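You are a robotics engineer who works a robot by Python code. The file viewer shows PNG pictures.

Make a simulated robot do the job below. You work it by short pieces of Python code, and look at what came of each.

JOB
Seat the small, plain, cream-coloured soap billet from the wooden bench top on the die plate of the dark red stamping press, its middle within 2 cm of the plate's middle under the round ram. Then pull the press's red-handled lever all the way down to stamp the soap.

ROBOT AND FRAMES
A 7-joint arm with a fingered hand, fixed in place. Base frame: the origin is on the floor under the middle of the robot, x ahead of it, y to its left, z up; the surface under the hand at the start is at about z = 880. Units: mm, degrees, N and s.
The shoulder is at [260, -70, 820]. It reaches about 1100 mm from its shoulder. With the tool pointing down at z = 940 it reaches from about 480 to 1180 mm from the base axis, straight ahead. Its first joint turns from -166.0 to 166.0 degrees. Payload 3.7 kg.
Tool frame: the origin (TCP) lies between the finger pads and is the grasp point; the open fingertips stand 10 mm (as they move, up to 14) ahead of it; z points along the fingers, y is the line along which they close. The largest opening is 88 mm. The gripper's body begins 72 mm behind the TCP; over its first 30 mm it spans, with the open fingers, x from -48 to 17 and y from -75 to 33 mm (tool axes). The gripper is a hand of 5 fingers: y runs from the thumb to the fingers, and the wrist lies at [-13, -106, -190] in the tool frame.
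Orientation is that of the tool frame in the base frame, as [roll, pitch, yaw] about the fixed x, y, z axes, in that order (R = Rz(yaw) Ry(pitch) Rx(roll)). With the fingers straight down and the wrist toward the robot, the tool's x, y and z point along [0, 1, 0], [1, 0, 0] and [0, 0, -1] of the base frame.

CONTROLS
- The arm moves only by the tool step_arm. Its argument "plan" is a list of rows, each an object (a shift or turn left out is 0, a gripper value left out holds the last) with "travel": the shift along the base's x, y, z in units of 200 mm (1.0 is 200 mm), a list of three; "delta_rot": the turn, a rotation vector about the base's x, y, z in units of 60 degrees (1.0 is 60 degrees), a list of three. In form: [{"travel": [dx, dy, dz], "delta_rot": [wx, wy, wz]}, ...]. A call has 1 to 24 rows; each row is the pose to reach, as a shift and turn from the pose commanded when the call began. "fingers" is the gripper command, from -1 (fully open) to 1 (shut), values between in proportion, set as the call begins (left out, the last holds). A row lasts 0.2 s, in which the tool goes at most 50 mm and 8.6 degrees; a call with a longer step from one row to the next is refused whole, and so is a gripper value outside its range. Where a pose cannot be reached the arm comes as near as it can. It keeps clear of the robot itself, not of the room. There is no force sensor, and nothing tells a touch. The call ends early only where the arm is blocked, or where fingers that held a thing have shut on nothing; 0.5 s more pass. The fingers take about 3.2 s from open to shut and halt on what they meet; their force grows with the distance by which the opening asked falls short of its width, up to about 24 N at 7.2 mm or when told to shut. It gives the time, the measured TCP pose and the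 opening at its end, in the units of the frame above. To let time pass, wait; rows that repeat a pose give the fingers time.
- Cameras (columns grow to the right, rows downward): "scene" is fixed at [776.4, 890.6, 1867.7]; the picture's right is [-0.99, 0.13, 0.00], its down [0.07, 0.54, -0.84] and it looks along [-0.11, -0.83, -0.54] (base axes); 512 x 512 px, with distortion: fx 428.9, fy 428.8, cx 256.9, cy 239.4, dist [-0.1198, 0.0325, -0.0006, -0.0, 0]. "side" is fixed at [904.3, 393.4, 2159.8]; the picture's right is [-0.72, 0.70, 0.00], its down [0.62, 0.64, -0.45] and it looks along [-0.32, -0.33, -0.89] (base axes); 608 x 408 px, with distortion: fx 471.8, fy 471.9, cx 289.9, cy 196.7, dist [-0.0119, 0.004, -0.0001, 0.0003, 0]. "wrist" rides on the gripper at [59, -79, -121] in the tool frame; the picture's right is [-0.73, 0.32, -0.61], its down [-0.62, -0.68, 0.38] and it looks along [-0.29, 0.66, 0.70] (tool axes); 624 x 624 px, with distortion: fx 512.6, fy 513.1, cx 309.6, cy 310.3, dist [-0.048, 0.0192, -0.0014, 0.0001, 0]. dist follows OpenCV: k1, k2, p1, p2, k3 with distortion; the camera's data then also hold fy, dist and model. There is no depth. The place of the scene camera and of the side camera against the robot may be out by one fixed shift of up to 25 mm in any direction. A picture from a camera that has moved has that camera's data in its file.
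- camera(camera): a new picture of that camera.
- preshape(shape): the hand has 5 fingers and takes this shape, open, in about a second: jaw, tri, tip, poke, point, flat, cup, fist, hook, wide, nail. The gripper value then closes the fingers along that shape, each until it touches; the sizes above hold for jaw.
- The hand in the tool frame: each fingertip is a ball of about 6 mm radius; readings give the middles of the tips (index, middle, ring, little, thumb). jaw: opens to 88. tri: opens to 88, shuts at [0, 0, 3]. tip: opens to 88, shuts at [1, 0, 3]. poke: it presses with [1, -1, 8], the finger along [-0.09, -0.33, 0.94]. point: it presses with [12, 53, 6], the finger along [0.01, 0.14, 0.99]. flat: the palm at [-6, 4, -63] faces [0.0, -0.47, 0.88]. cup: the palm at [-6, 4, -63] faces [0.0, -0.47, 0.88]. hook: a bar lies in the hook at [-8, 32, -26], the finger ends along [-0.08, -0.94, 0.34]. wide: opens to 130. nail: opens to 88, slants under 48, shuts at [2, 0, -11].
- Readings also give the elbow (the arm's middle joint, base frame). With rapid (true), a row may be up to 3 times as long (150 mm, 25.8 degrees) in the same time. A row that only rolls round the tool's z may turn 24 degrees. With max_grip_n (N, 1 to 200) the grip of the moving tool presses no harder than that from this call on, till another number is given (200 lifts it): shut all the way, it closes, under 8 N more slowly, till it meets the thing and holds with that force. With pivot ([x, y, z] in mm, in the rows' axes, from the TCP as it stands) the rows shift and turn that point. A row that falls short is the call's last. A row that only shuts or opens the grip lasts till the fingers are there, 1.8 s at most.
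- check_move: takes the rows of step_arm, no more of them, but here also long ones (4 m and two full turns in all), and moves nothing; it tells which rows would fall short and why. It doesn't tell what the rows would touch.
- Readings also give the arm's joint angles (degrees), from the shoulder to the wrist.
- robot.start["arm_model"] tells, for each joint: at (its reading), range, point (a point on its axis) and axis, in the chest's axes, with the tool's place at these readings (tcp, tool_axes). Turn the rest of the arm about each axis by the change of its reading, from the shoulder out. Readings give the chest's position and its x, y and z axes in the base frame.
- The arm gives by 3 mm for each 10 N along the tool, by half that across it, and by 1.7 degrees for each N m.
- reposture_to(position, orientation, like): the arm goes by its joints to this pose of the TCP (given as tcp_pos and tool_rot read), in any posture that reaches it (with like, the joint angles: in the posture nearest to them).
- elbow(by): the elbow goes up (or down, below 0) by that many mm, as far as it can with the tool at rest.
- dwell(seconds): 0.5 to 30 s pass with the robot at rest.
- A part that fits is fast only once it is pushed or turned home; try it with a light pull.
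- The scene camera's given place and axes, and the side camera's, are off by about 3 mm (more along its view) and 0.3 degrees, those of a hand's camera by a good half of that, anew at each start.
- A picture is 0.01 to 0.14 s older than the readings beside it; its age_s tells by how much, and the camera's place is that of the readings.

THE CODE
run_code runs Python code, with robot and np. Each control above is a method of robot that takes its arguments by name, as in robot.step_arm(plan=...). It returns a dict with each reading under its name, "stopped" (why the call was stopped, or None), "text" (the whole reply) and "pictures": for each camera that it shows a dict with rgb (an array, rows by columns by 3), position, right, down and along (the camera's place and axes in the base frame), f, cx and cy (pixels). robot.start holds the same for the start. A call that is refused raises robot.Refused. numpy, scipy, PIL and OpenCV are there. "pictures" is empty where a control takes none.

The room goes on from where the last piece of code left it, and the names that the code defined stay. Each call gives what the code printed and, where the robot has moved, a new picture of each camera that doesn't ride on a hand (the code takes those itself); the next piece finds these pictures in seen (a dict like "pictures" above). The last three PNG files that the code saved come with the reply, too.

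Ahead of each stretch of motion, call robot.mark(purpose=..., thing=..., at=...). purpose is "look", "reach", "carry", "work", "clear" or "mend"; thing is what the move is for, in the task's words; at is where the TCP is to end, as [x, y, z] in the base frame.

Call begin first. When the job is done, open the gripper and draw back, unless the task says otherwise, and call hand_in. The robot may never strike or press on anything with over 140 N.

Request:
begin()

```text
The code runs in /workdir/runs/start0.
clock: 0.0
tcp_pos: [969.4, 141.1, 1074.6]
tool_rot: [-179.9, 0.0, 90.0]
finger_gap: 87.7
shape: jaw
fingertips: [[5.0, 49.1, 1.9], [-9.0, 50.6, 2.7], [-23.0, 50.6, -0.6], [-35.8, 47.7, -16.4], [-0.8, -50.0, 1.3]]
joint angles: [-18.3, 22.6, -0.2, 68.9, -13.4, 53.6, 22.7]
elbow: [467.2, -1.6, 1233.8]
chest position: [262.0, -0.1, 819.0]
chest axes: [[1.0, 0.0, -0.0012], [0.0, 1.0, 0.0], [0.0012, 0.0, 1.0]]
at 0 s; pictures: scene, side
```

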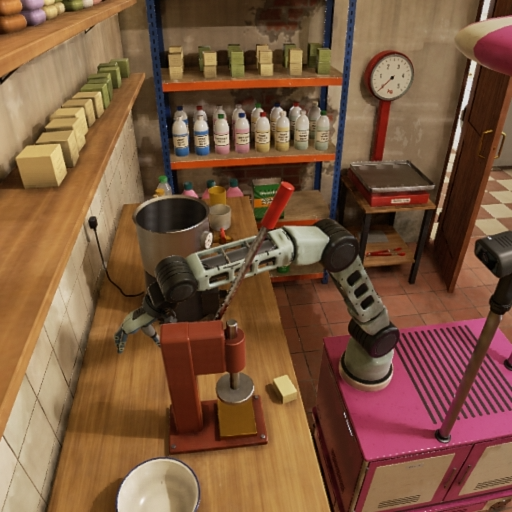

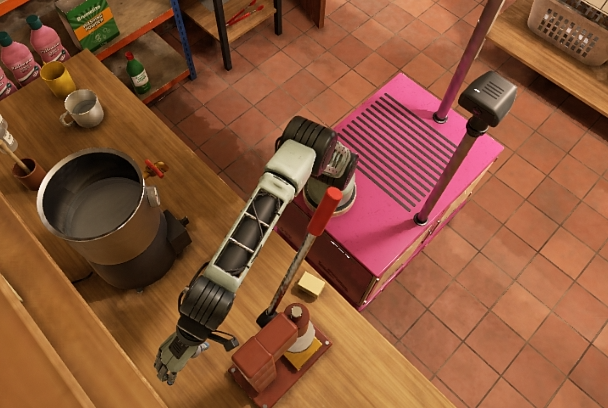

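```python
import cv2, json
from PIL import Image
s=robot.start
print({k:v for k,v in s.items() if k not in('pictures',)})
P=s['pictures']
for k,v in P.items():
    print(k,{a:b for a,b in v.items() if a!='rgb'})
def crop(pic,box,sc,name):
    im=Image.fromarray(pic['rgb'] if isinstance(pic,dict) else pic).crop(box)
    im=im.resize((int(im.width*sc),int(im.height*sc)),Image.BICUBIC); im.save(name)
crop(P['scene'],(130,160,330,470),4,'a.png')
crop(P['side'],(200,170,370,408),5,'b.png')
w=robot.camera(camera='wrist')
print({k:v for k,v in w.items() if k not in('pictures',)})
Image.fromarray(w['pictures']['wrist']['rgb']).save('c.png')
print({a:b for a,b in w['pictures']['wrist'].items() if a!='rgb'})
```

```text
{'stopped': None, 'text': 'clock: 0.0\ntcp_pos: [969.4, 141.1, 1074.6]\ntool_rot: [-179.9, 0.0, 90.0]\nfinger_gap: 87.7\nshape: jaw\nfingertips: [[5.0, 49.1, 1.9], [-9.0, 50.6, 2.7], [-23.0, 50.6, -0.6], [-35.8, 47.7, -16.4], [-0.8, -50.0, 1.3]]\njoint angles: [-18.3, 22.6, -0.2, 68.9, -13.4, 53.6, 22.7]\nelbow: [467.2, -1.6, 1233.8]\nchest position: [262.0, -0.1, 819.0]\nchest axes: [[1.0, 0.0, -0.0012], [0.0, 1.0, 0.0], [0.0012, 0.0, 1.0]]', 'clock': 0.0, 'tcp_pos': [969.4, 141.1, 1074.6], 'tool_rot': [-179.9, 0.0, 90.0], 'finger_gap': 87.7, 'shape': 'jaw', 'fingertips': [[5.0, 49.1, 1.9], [-9.0, 50.6, 2.7], [-23.0, 50.6, -0.6], [-35.8, 47.7, -16.4], [-0.8, -50.0, 1.3]], 'joint angles': [-18.3, 22.6, -0.2, 68.9, -13.4, 53.6, 22.7], 'elbow': [467.2, -1.6, 1233.8], 'chest position': [262.0, -0.1, 819.0], 'chest axes': [[1.0, 0.0, -0.0012], [0.0, 1.0, 0.0], [0.0012, 0.0, 1.0]], 'arm_model': {'at': [-18.32, 22.63, -0.2, 68.88, -13.37, 53.63, 22.72], 'range': [[-164.0, 164.0], [-84.0, 118.0], [-147.0, 147.0], [2.0, 147.0], [-164.0, 164.0], [-115.0, 115.0], [-172.0, 172.0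]], 'point': [[-0.8, -70.0, -159.3], [-1.0, -70.0, 0.7], [50.0, -53.1, 129.9], [205.6, -1.6, 415.3], [332.3, 39.9, 453.8], [599.5, 127.4, 446.7], [641.7, 127.4, 390.9]], 'axis': [[0.0012, 0.0, -1.0], [-0.3143, 0.9493, -0.0004], [0.3642, 0.1209, 0.9234], [-0.3112, 0.9503, -0.0017], [0.9501, 0.3111, -0.0252], [-0.3082, 0.9224, -0.2328], [0.603, 0.0002, -0.7977]], 'slides': [False, False, False, False, False, False, False], 'tcp': [705.7, 140.1, 257.1], 'tool_axes': [[-0.0001, 1.0, 0.0001], [1.0, 0.0001, 0.0015], [0.0015, 0.0001, -1.0]]}}
scene {'position': array([ 776.4,  890.6, 1867.7]), 'right': array([-0.9912,  0.1323,  0.    ]), 'down': array([ 0.0721,  0.54  , -0.8386]), 'along': array([-0.111 , -0.8312, -0.5448]), 'f': 428.9, 'cx': 256.9, 'cy': 239.4, 'fy': 428.8, 'dist': array([-0.1198,  0.0325, -0.0006, -0.    ,  0.    ]), 'model': 'radial', 'age_s': 0.02}
wrist {'position': array([ 890.5,  198.5, 1194.2]), 'right': array([ 0.3244, -0.7258,  0.6067]), 'down': array([-0.6808, -0.6244, -0.3829]), 'along': array([ 0.6567, -0.2889, -0.6967]), 'f': 512.6, 'cx': 309.6, 'cy': 310.3, 'fy': 513.1, 'dist': array([-0.048 ,  0.0192, -0.0014,  0.0001,  0.    ]), 'model': 'radial', 'age_s': 0.024}
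side {'position': array([ 904.3,  393.4, 2159.8]), 'right': array([-0.7189,  0.6951,  0.    ]), 'down': array([ 0.6195,  0.6408, -0.4535]), 'along': array([-0.3152, -0.326 , -0.8913]), 'f': 471.8, 'cx': 289.9, 'cy': 196.7, 'fy': 471.9, 'dist': array([-0.0119,  0.004 , -0.0001,  0.0003,  0.    ]), 'model': 'radial', 'age_s': 0.015}
{'stopped': None, 'text': 'taken', 'taken': ''}
{'position': array([ 890.5,  198.5, 1194.2]), 'right': array([ 0.3244, -0.7258,  0.6067]), 'down': array([-0.6808, -0.6244, -0.3829]), 'along': array([ 0.6567, -0.2889, -0.6967]), 'f': 512.6, 'cx': 309.6, 'cy': 310.3, 'fy': 513.1, 'dist': array([-0.048 ,  0.0192, -0.0014,  0.0001,  0.    ]), 'model': 'radial', 'age_s': 0.024}
at 0 s; pictures: a.png, b.png, c.png
```

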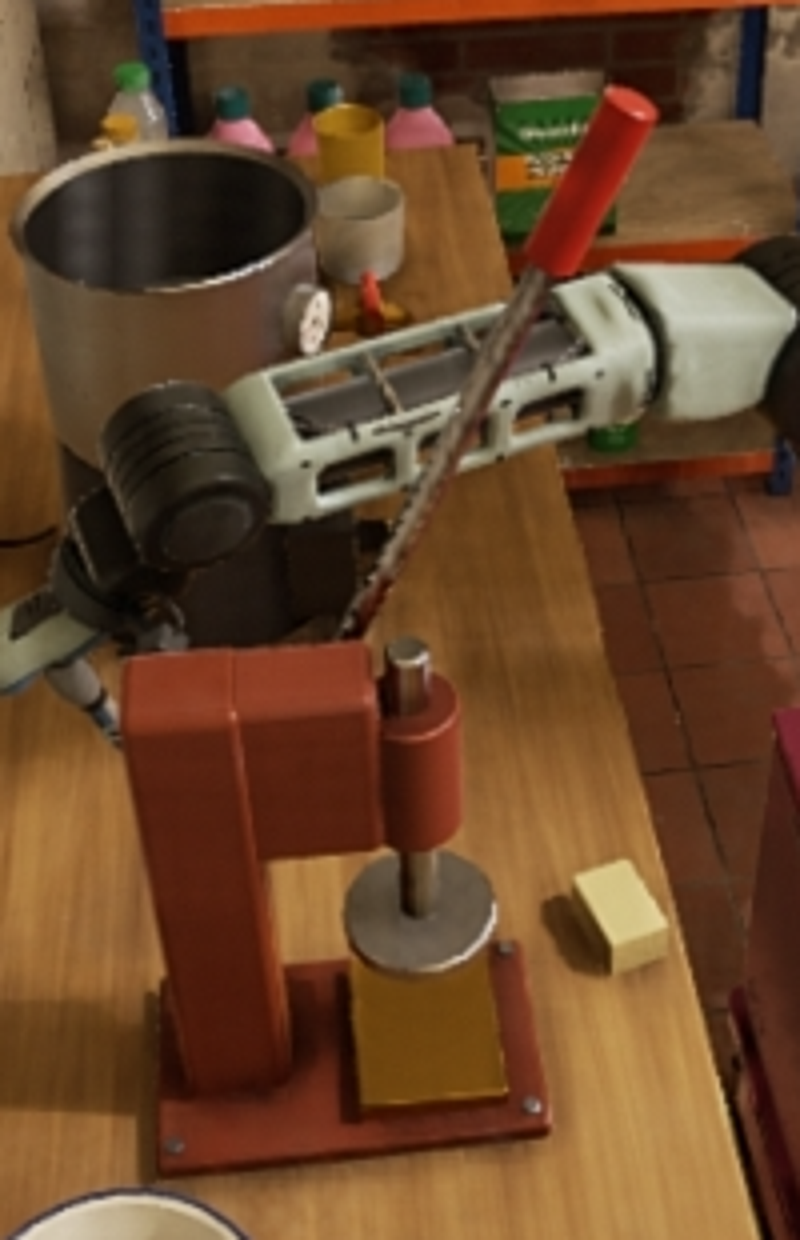

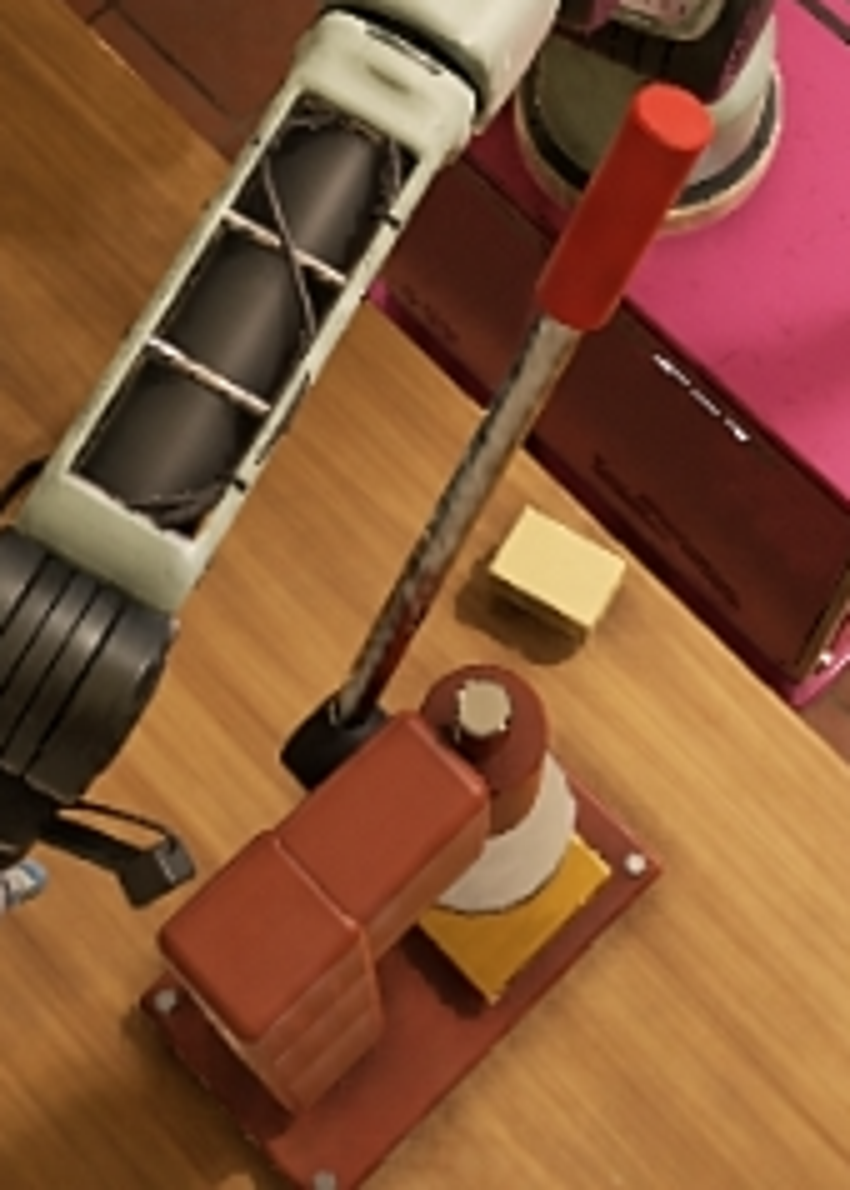

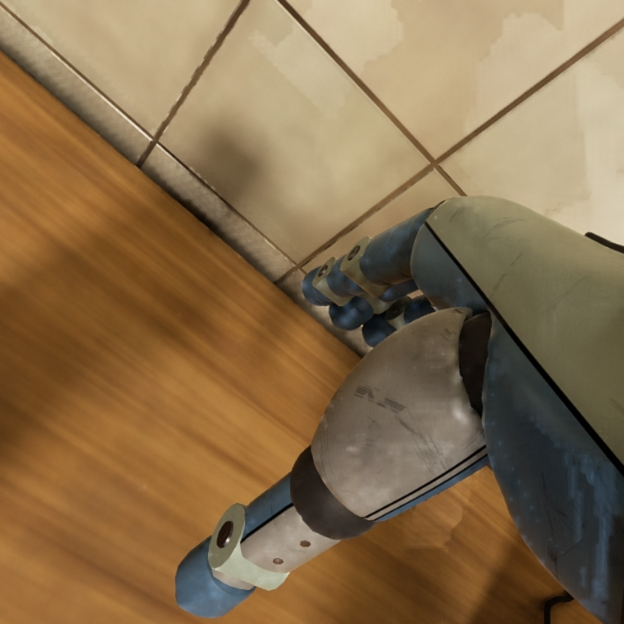

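```python
from scipy.spatial.transform import Rotation as Rot
np.set_printoptions(precision=1,suppress=True,linewidth=150)
def K(c): return np.array([[c['f'],0,c['cx']],[0,c['fy'],c['cy']],[0,0,1.]])
def RC(c): return np.array([c['right'],c['down'],c['along']])
def ray(c,uv):
    p=cv2.undistortPoints(np.array([[uv]],float),K(c),np.array(c['dist'],float)).ravel()
    d=RC(c).T@np.array([p[0],p[1],1]); return np.array(c['position'],float),d/np.linalg.norm(d)
def proj(c,X):
    X=np.atleast_2d(np.array(X,float)); Y=(X-c['position'])@RC(c).T
    return cv2.projectPoints(Y,np.zeros(3),np.zeros(3),K(c),np.array(c['dist'],float))[0].reshape(-1,2)
def tri(*obs):
    A=np.zeros((3,3));b=np.zeros(3);rs=[]
    for c,uv in obs:
        o,d=ray(c,uv);M=np.eye(3)-np.outer(d,d);A+=M;b+=M@o;rs.append((o,M))
    X=np.linalg.solve(A,b);return X,[round(float(np.linalg.norm(M@(X-o))),1) for o,M in rs]
def onz(c,uv,z):
    o,d=ray(c,uv);return o+d*(z-o[2])/d[2]
sc,sd=P['scene'],P['side']
A=lambda x,y:(130+(x+.5)/4-.5,160+(y+.5)/4-.5)
B=lambda x,y:(200+(x+.5)/5-.5,170+(y+.5)/5-.5)
F={'handle top':((631,103),(673,118)),'handle bot':((552,262),(574,308)),'ram top':((407,650),(483,707)),
'bolt near right':((532,1105),(635,863)),'bolt near left':((175,1146),(324,1182)),
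'plate near right':((506,1097),(610,872)),'plate near left':((361,1105),(493,1001)),
'soap1':((573,877),(488,568)),'soap2':((627,859),(528,507)),'soap3':((667,924),(625,562)),'soap4':((612,945),(587,629)),
'col top nl':((124,712),(252,1040)),'col top fl':((128,657),(160,940)),'head nr':((376,697),(489,797)),'head fr':((366,642),(410,712)),
'base nr':((551,1127),(661,869)),'lever low':((350,630),(352,712))}
for k,(a,b) in F.items(): print(k,*tri((sc,A(*a)),(sd,B(*b))))
R0=Rot.from_euler('xyz',s['tool_rot'],degrees=True).as_matrix()
tips=np.array(s['fingertips'])@R0.T+s['tcp_pos']
print(tips, proj(sc,tips),proj(sd,tips))
def show(c,box,scl,name,pts=None,lines=None):
    im=Image.fromarray(c['rgb']).crop(box); im=np.array(im.resize((int(im.width*scl),int(im.height*scl)),Image.BICUBIC))
    f=lambda p:(int(round((p[0]-box[0]+.5)*scl-.5)),int(round((p[1]-box[1]+.5)*scl-.5)))
    if pts is not None:
        for p in proj(c,pts): cv2.circle(im,f(p),3,(0,255,0),-1)
    for L in (lines or []):
        q=proj(c,L)
        for i in range(len(q)-1): cv2.line(im,f(q[i]),f(q[i+1]),(0,255,255),1,cv2.LINE_AA)
    Image.fromarray(im).save(name)
pts=np.vstack([tips,P['wrist']['position']])
show(sc,(100,270,200,370),9,'a.png',pts)
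show(sd,(140,310,250,400),9,'b.png',pts)
```

```text
handle top [ 629.5  205.  1529.6] [0.0, 0.0]
handle bot [ 666.2  206.3 1448.9] [1.7, 1.7]
ram top [ 744.1  246.  1246.5] [0.9, 0.9]
bolt near right [684.9 303.4 908.8] [1.1, 1.1]
bolt near left [902.1 302.6 905.5] [1.3, 1.3]
plate near right [699.2 298.  912.8] [0.0, 0.0]
plate near left [787.4 302.2 928.6] [0.2, 0.2]
soap1 [632.8 141.4 918.2] [0.5, 0.5]
soap2 [593.6 132.5 919.9] [0.4, 0.4]
soap3 [577.9 191.  921.4] [0.6, 0.6]
soap4 [617.8 202.3 920.8] [1.4, 1.4]
col top nl [ 888.3  274.1 1247.8] [2.1, 2.1]
col top fl [ 889.8  222.4 1235.9] [1.7, 1.7]
head nr [ 763.7  270.9 1239.4] [2.5, 2.5]
head fr [ 764.3  225.8 1235.5] [0.7, 0.7]
base nr [675.2 314.1 899.2] [1.7, 1.7]
lever low [ 775.7  207.7 1227.1] [4.5, 4.5]
[[1018.5  146.1 1072.6]
 [1020.   132.1 1071.8]
 [1020.   118.1 1075.1]
 [1017.1  105.3 1090.9]
 [ 919.4  140.3 1073.4]] [[118.3 354.9]
 [118.5 350.9]
 [118.9 345.8]
 [119.5 337.5]
 [159.  349.5]] [[172.  384.9]
 [167.6 380.4]
 [163.3 375.3]
 [159.  368.9]
 [205.8 349.7]]
at 0 s; pictures: a.png, b.png
```

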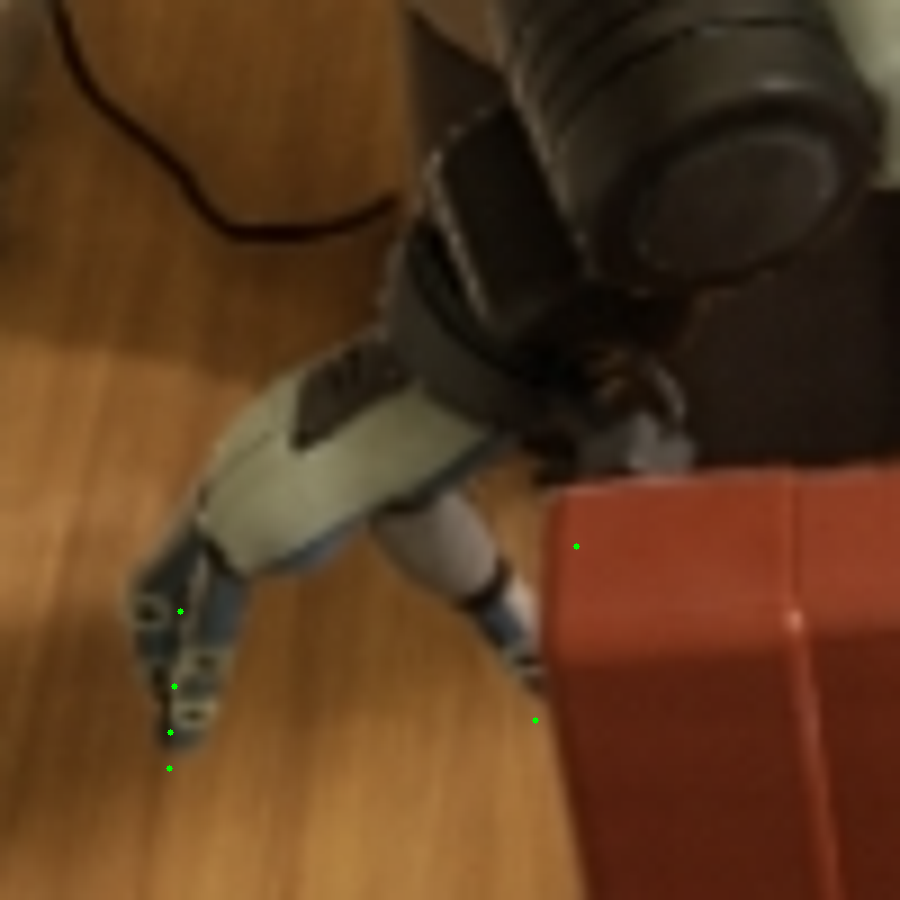

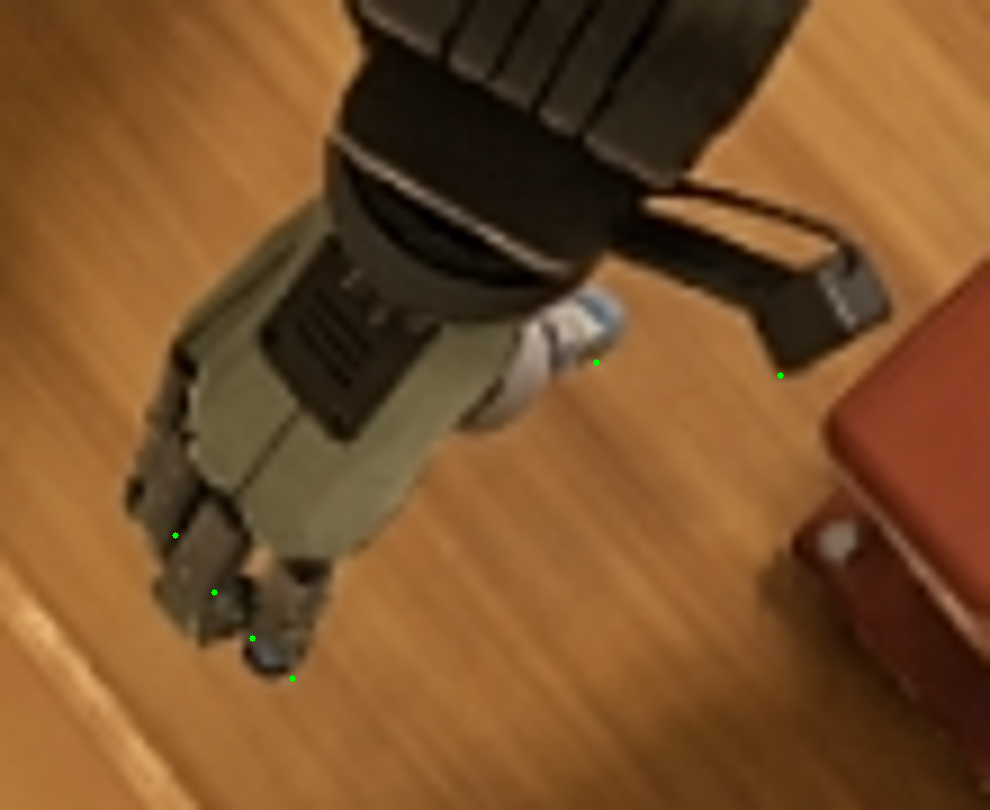

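```python
C=lambda box,s_,x,y:(box[0]+(x+.5)/s_-.5,box[1]+(y+.5)/s_-.5)
X,e=tri((sc,C((100,270),9,183,735)),(sd,C((140,310),9,272,652)));print(X,e,tips[0]-X)
# averaged pictures for less noise
def avg(cam,n=8):
    ps=[robot.camera(camera=cam)['pictures'][cam] for i in range(n)]
    c=dict(ps[-1]);c['rgb']=np.mean([p['rgb'].astype(float) for p in ps],0).round().astype(np.uint8);return c
sc0=avg('scene');sd0=avg('side')
show(sc0,(150,300,310,460),7,'a.png')
show(sd0,(220,260,340,408),8,'b.png')
show(sd0,(130,100,400,408),4,'c.png')
```

```text
[1016.4  138.7 1076.6] [1.6, 1.6] [ 2.1  7.4 -4. ]
at 0 s; pictures: a.png, b.png, c.png
```

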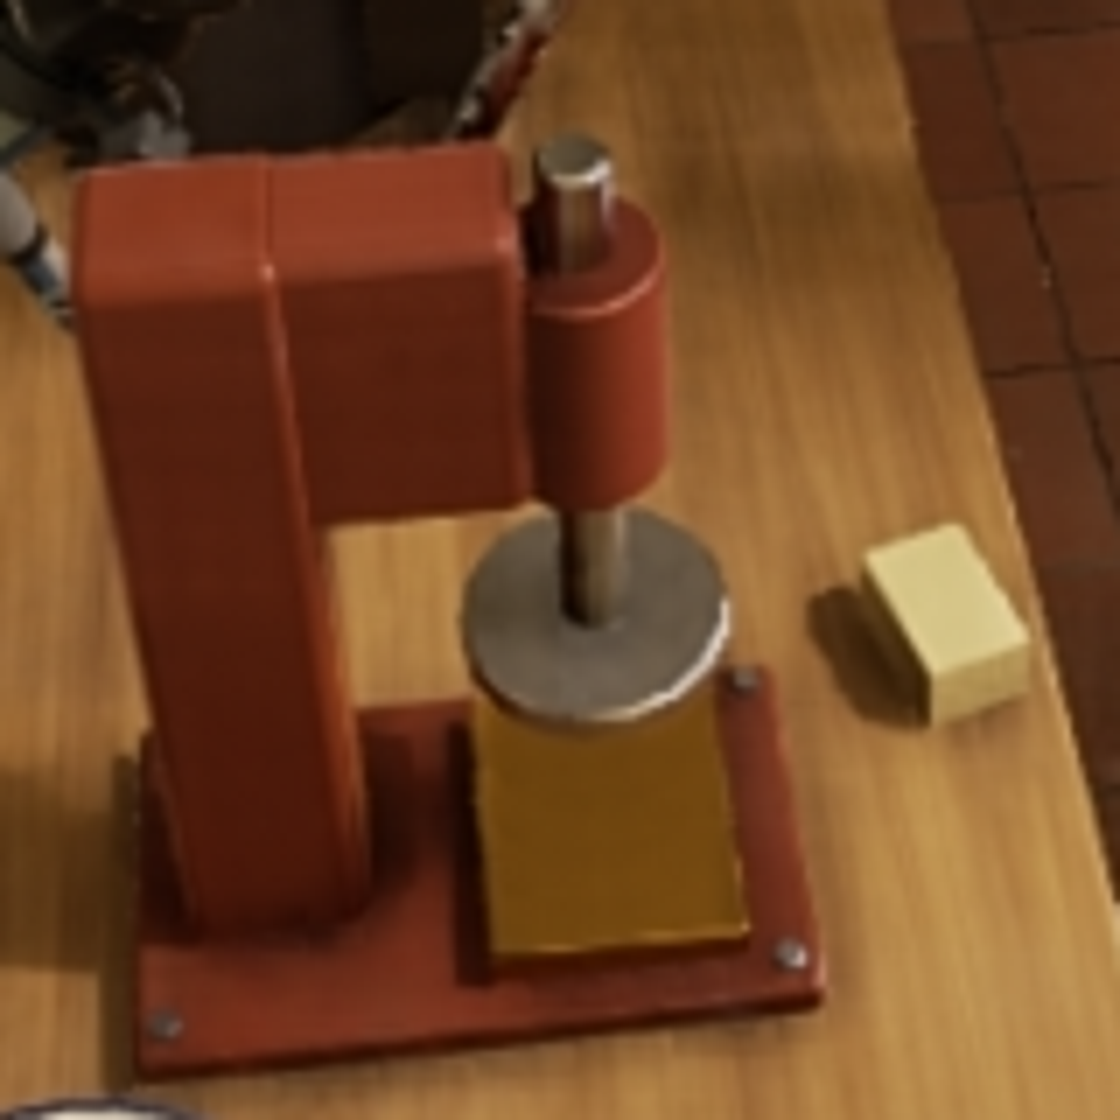

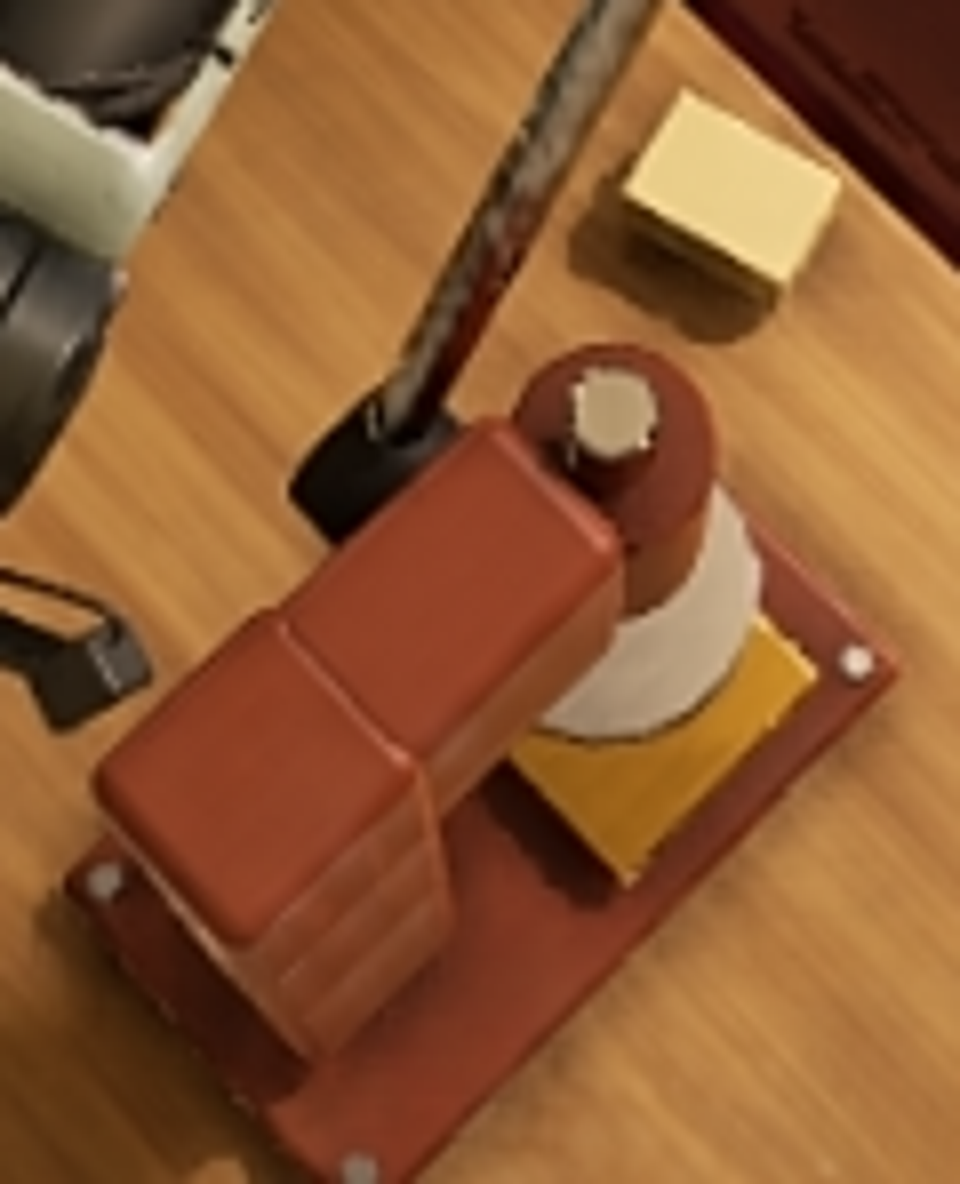

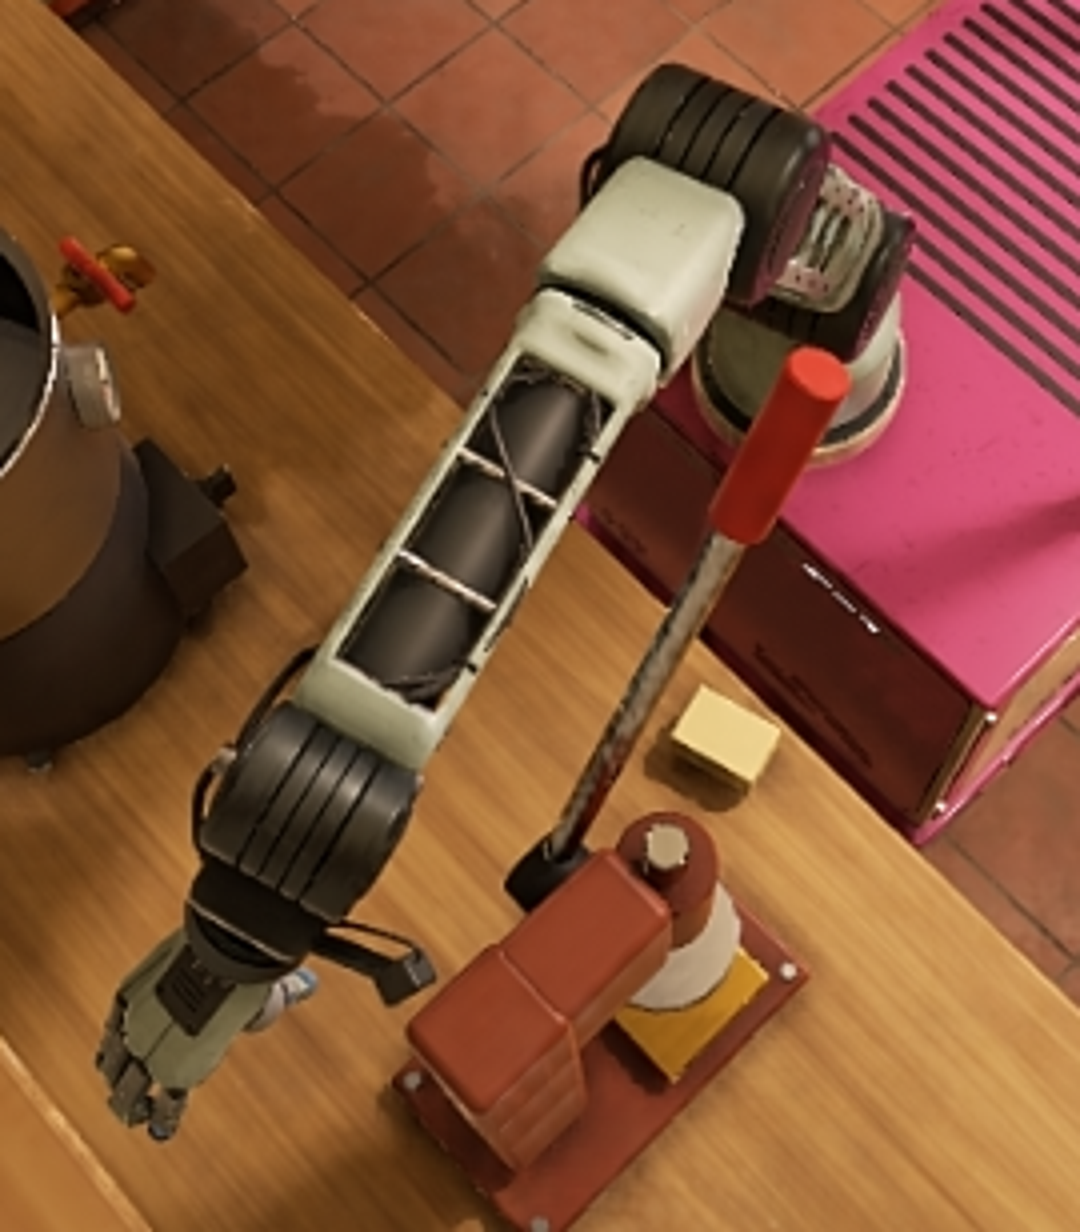

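```python
from scipy.optimize import least_squares
A2=lambda x,y:C((150,300),7,x,y)
B2=lambda x,y:C((220,260),8,x,y)
F={'ram top':((574,158),(614,410)),'bolt nr':((790,953),(856,661)),'bolt nl':((165,1025),(358,1171)),
'plate nr':((747,935),(819,674)),'plate nl':((493,952),(627,884)),
'soap1':((862,553),(621,190)),'soap2':((957,523),(685,89)),'soap3':((1029,638),(843,180)),'soap4':((931,675),(783,287)),
'soap4b':((931,726),(775,305))}
T={}
for k,(a,b) in F.items():
    T[k],e=tri((sc0,A2(*a)),(sd0,B2(*b)));print(k,T[k],e)
print('bolt fr',onz(sc0,A2(743,678),907),'bolt fl',onz(sd0,B2(104,880),907))
# disc top circle
pa=[(463,615),(480,565),(530,520),(680,530),(720,575),(728,610),(700,675),(650,708),(600,717),(540,706),(490,675)]
pb=[(761,580),(745,520),(745,645),(700,700),(650,730),(600,739),(545,727)]
def res(p):
    r=[]
    for c,f,ps in((sc0,A2,pa),(sd0,B2,pb)):
        for q in ps: r.append(np.linalg.norm(onz(c,f(*q),p[2])[:2]-p[:2])-p[3])
    return r
o=least_squares(res,[744,246,1030,42]);print('disc',o.x,np.array(o.fun))
# billet vertical edges
for top,bot in(('soap4',(931,726)),('soap3',(1026,691))):
    zs=np.arange(860,920,.5);e=[np.linalg.norm(proj(sc0,[*T[top][:2],z])[0]-A2(*bot)) for z in zs];print(top,zs[np.argmin(e)],min(e))
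def circ(c,r,ax='z',n=40):
    t=np.linspace(0,2*np.pi,n)
    return np.array(c)+r*(np.c_[np.cos(t),np.sin(t),0*t] if ax=='z' else np.c_[np.cos(t),0*t,np.sin(t)])
def boxl(lo,hi):
    L=[]
    for z in(lo[2],hi[2]): L.append([[lo[0],lo[1],z],[hi[0],lo[1],z],[hi[0],hi[1],z],[lo[0],hi[1],z],[lo[0],lo[1],z]])
    for x in(lo[0],hi[0]):
        for y in(lo[1],hi[1]): L.append([[x,y,lo[2]],[x,y,hi[2]]])
    return L
L=[circ(o.x[:3],o.x[3]),circ([744,246,1210],27),circ([744,246,1125],27)]+boxl([699,191,903],[789,301,920])+boxl([675,176,888],[912,315,903])+boxl([832,217,903],[892,275,1240])+boxl([762,220,1125],[832,272,1240])
L+=[circ([785,190,1187],24,'y'),circ([785,220,1187],24,'y'),[[785,205,1187],[629.5,205,1529.6]]]
show(sc0,(150,300,310,460),7,'a.png',lines=L)
show(sd0,(220,260,340,408),8,'b.png',lines=L)
# bench edge
print([onz(sc0,A2(*q),888) for q in((890,20),(1118,900))],[onz(sd0,B2(*q),888) for q in((680,5),(955,270))])
```

```text
ram top [ 743.7  245.9 1246.3] [0.9, 0.9]
bolt nr [685.3 303.4 909.6] [1.0, 1.0]
bolt nl [902.4 302.5 905.9] [1.1, 1.1]
plate nr [698.9 298.6 916.8] [0.0, 0.0]
plate nl [787.7 302.1 929.4] [0.9, 0.9]
soap1 [633.4 142.  920.4] [0.5, 0.5]
soap2 [593.3 131.9 919.7] [0.0, 0.0]
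soap3 [577.6 191.9 922.1] [0.6, 0.6]
soap4 [617.8 203.4 922. ] [1.0, 1.0]
soap4b [615.9 200.4 885.9] [1.0, 1.0]
bolt fr [685.2 183.9 907. ] bolt fl [904.  185.5 907. ]
disc [ 743.4  246.4 1038.8   44. ] [-0.1 -0.6  0.1 -0.6  0.3  0.8  0.8  0.5 -0.4 -1.5 -1.1  0.2 -0.8 -0.4 -0.8  0.3  1.4  1.9]
soap4 891.5 0.7607205781867853
soap3 890.0 0.4244774548454126
[array([ 562., -202.,  888.]), array([561.5, 285.3, 888. ])] [array([564.9, 102. , 888. ]), array([564.4, 235.2, 888. ])]
at 0 s; pictures: a.png, b.png
```

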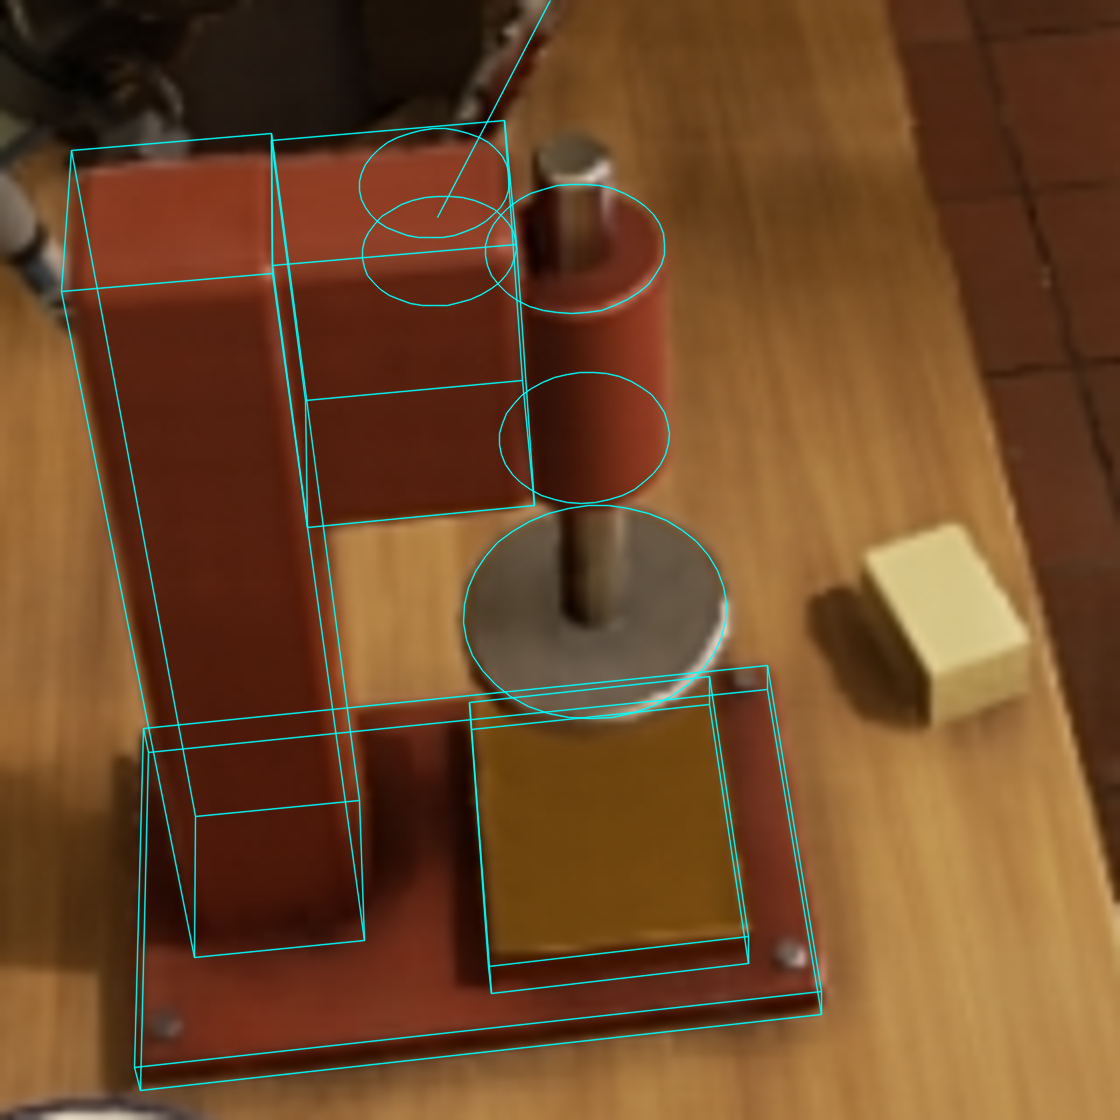

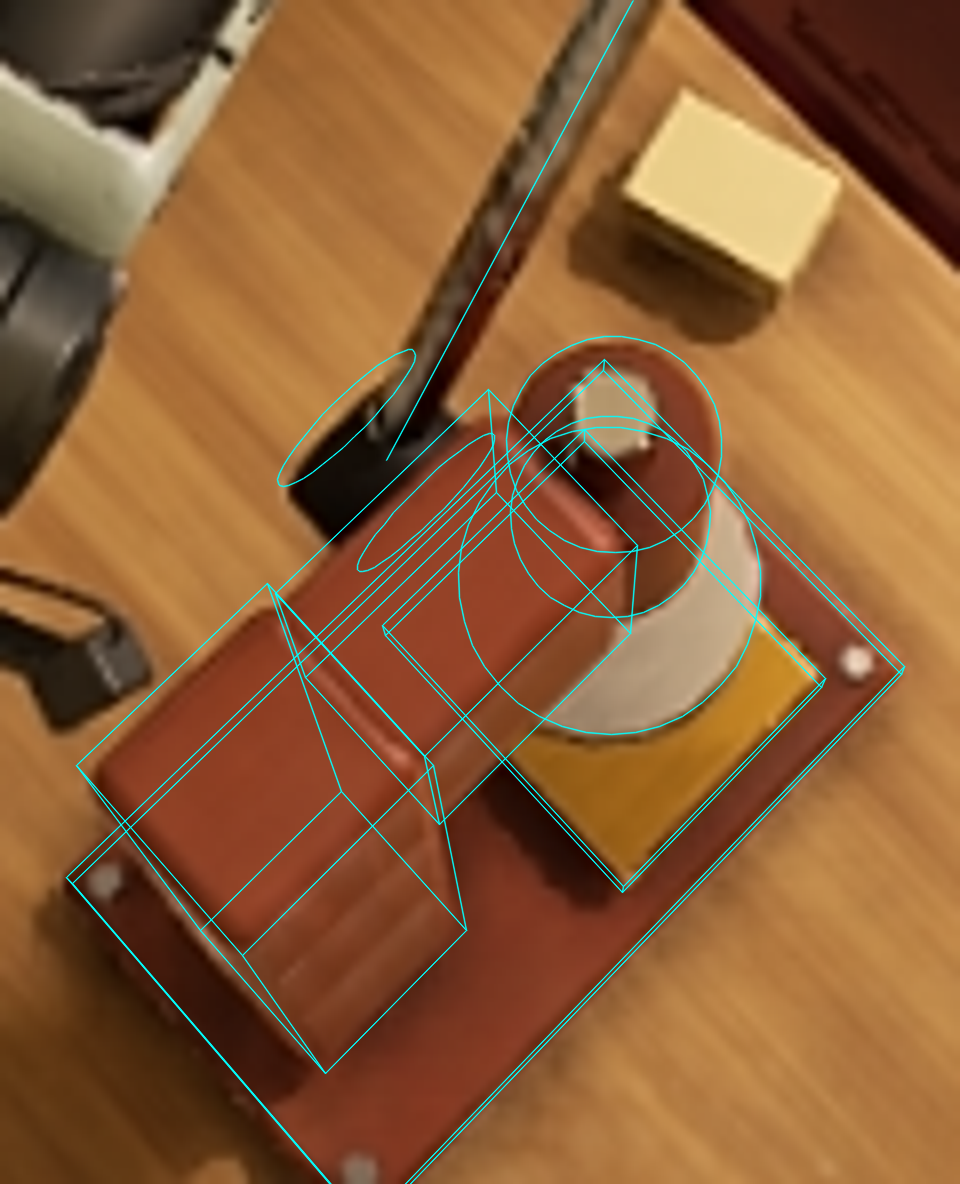

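```python
show(sc0,(100,170,300,350),5,'a.png')
show(sd0,(10,120,230,320),5,'b.png')
print('mast base',tri((sc0,(443,436)),(sd0,(421,219))))
print('mast cam',tri((sc0,(497,250)),(sd0,(488,95))))
print('tap',tri((sc0,(222,233)),(sd0,(154,168))))
print('gauge',tri((sc0,(208,240)),(sd0,(154,196))))
pa=[(133,217),(150,200),(175,195),(200,200),(209,212),(195,227),(168,233),(143,229)]
pb=[(37,200),(50,168),(95,149),(130,158),(143,185),(130,220),(85,241),(50,230)]
def res(p):
    r=[]
    for c,ps in((sc0,pa),(sd0,pb)):
        for q in ps: r.append(np.linalg.norm(onz(c,q,p[2])[:2]-p[:2])-p[3])
    return r
o=least_squares(res,[850,-200,1200,120]);print('pot',o.x,np.array(o.fun))
print('box',[onz(sd0,(191,241),z) for z in (900,950,1000)])
# hand silhouette in tool frame
p0=np.array(s['tcp_pos'])
def ony(c,uv,y):
    o_,d=ray(c,uv);return o_+d*(y-o_[1])/d[1]
SH=np.array([2,7,-5.])
def Rtool(yaw,th):
    d=np.array([np.cos(np.radians(yaw)),np.sin(np.radians(yaw)),0]);u=np.array([0,0,1.]);t=np.radians(th)
    z=np.sin(t)*d-np.cos(t)*u;x=np.cos(t)*d+np.sin(t)*u
    return np.c_[x,np.cross(z,x),z]
def rows(poses,pc,Rc):
    return [{'travel':((np.array(p)-pc)/200).tolist(),'delta_rot':(Rot.from_matrix(R@Rc.T).as_rotvec(degrees=True)/60).tolist()} for p,R in poses]
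ps=[([940,80,1075],R0),([750,80,1040],Rtool(95,15)),([620,130,960],Rtool(104.5,50)),([607,174,905],Rtool(104.5,50)),([640,190,955],Rtool(100,50)),([746,252,950],Rtool(90,50))]
r=robot.check_move(plan=rows(ps,p0,R0));print(r)
r=robot.check_move(plan=rows(ps[:4],p0,R0));print(r)
```

```text
mast base (array([ 86.3, 221.2, 625. ]), [1.0, 1.0])
mast cam (array([ 150.4,  219.1, 1356.5]), [5.1, 5.1])
tap (array([ 732.7, -275.7, 1137.6]), [0.7, 0.7])
gauge (array([ 781.1, -195.7, 1165.8]), [1.8, 1.8])
pot [ 886.1 -263.9 1230.2  116.5] [-3.5  0.1  1.3 -1.8 -0.1  2.1 -0.2 -2.7  0.6  5.4 -3.2 -1.3 -0.8  3.5  1.3 -0.8]
box [array([ 761.1, -161.9,  900. ]), array([ 766.8, -139.8,  950. ]), array([ 772.4, -117.8, 1000. ])]
{'stopped': None, 'text': 'every row is in reach\nfingertips at the last pose, as now bent (base frame): [[793.0, 256.0, 953.0], [794.0, 247.0, 942.0], [794.0, 236.0, 933.0], [792.0, 216.0, 933.0], [694.0, 252.0, 950.0]]', 'every row is in reach': '', 'fingertips at the last pose, as now bent (base frame)': [[793.0, 256.0, 953.0], [794.0, 247.0, 942.0], [794.0, 236.0, 933.0], [792.0, 216.0, 933.0], [694.0, 252.0, 950.0]], 'pictures': {}}
{'stopped': None, 'text': 'every row is in reach\nfingertips at the last pose, as now bent (base frame): [[651.0, 190.0, 908.0], [654.0, 182.0, 897.0], [657.0, 171.0, 888.0], [660.0, 151.0, 888.0], [556.0, 161.0, 905.0]]', 'every row is in reach': '', 'fingertips at the last pose, as now bent (base frame)': [[651.0, 190.0, 908.0], [654.0, 182.0, 897.0], [657.0, 171.0, 888.0], [660.0, 151.0, 888.0], [556.0, 161.0, 905.0]], 'pictures': {}}
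at 0 s; pictures: scene, side, a.png, b.png
```

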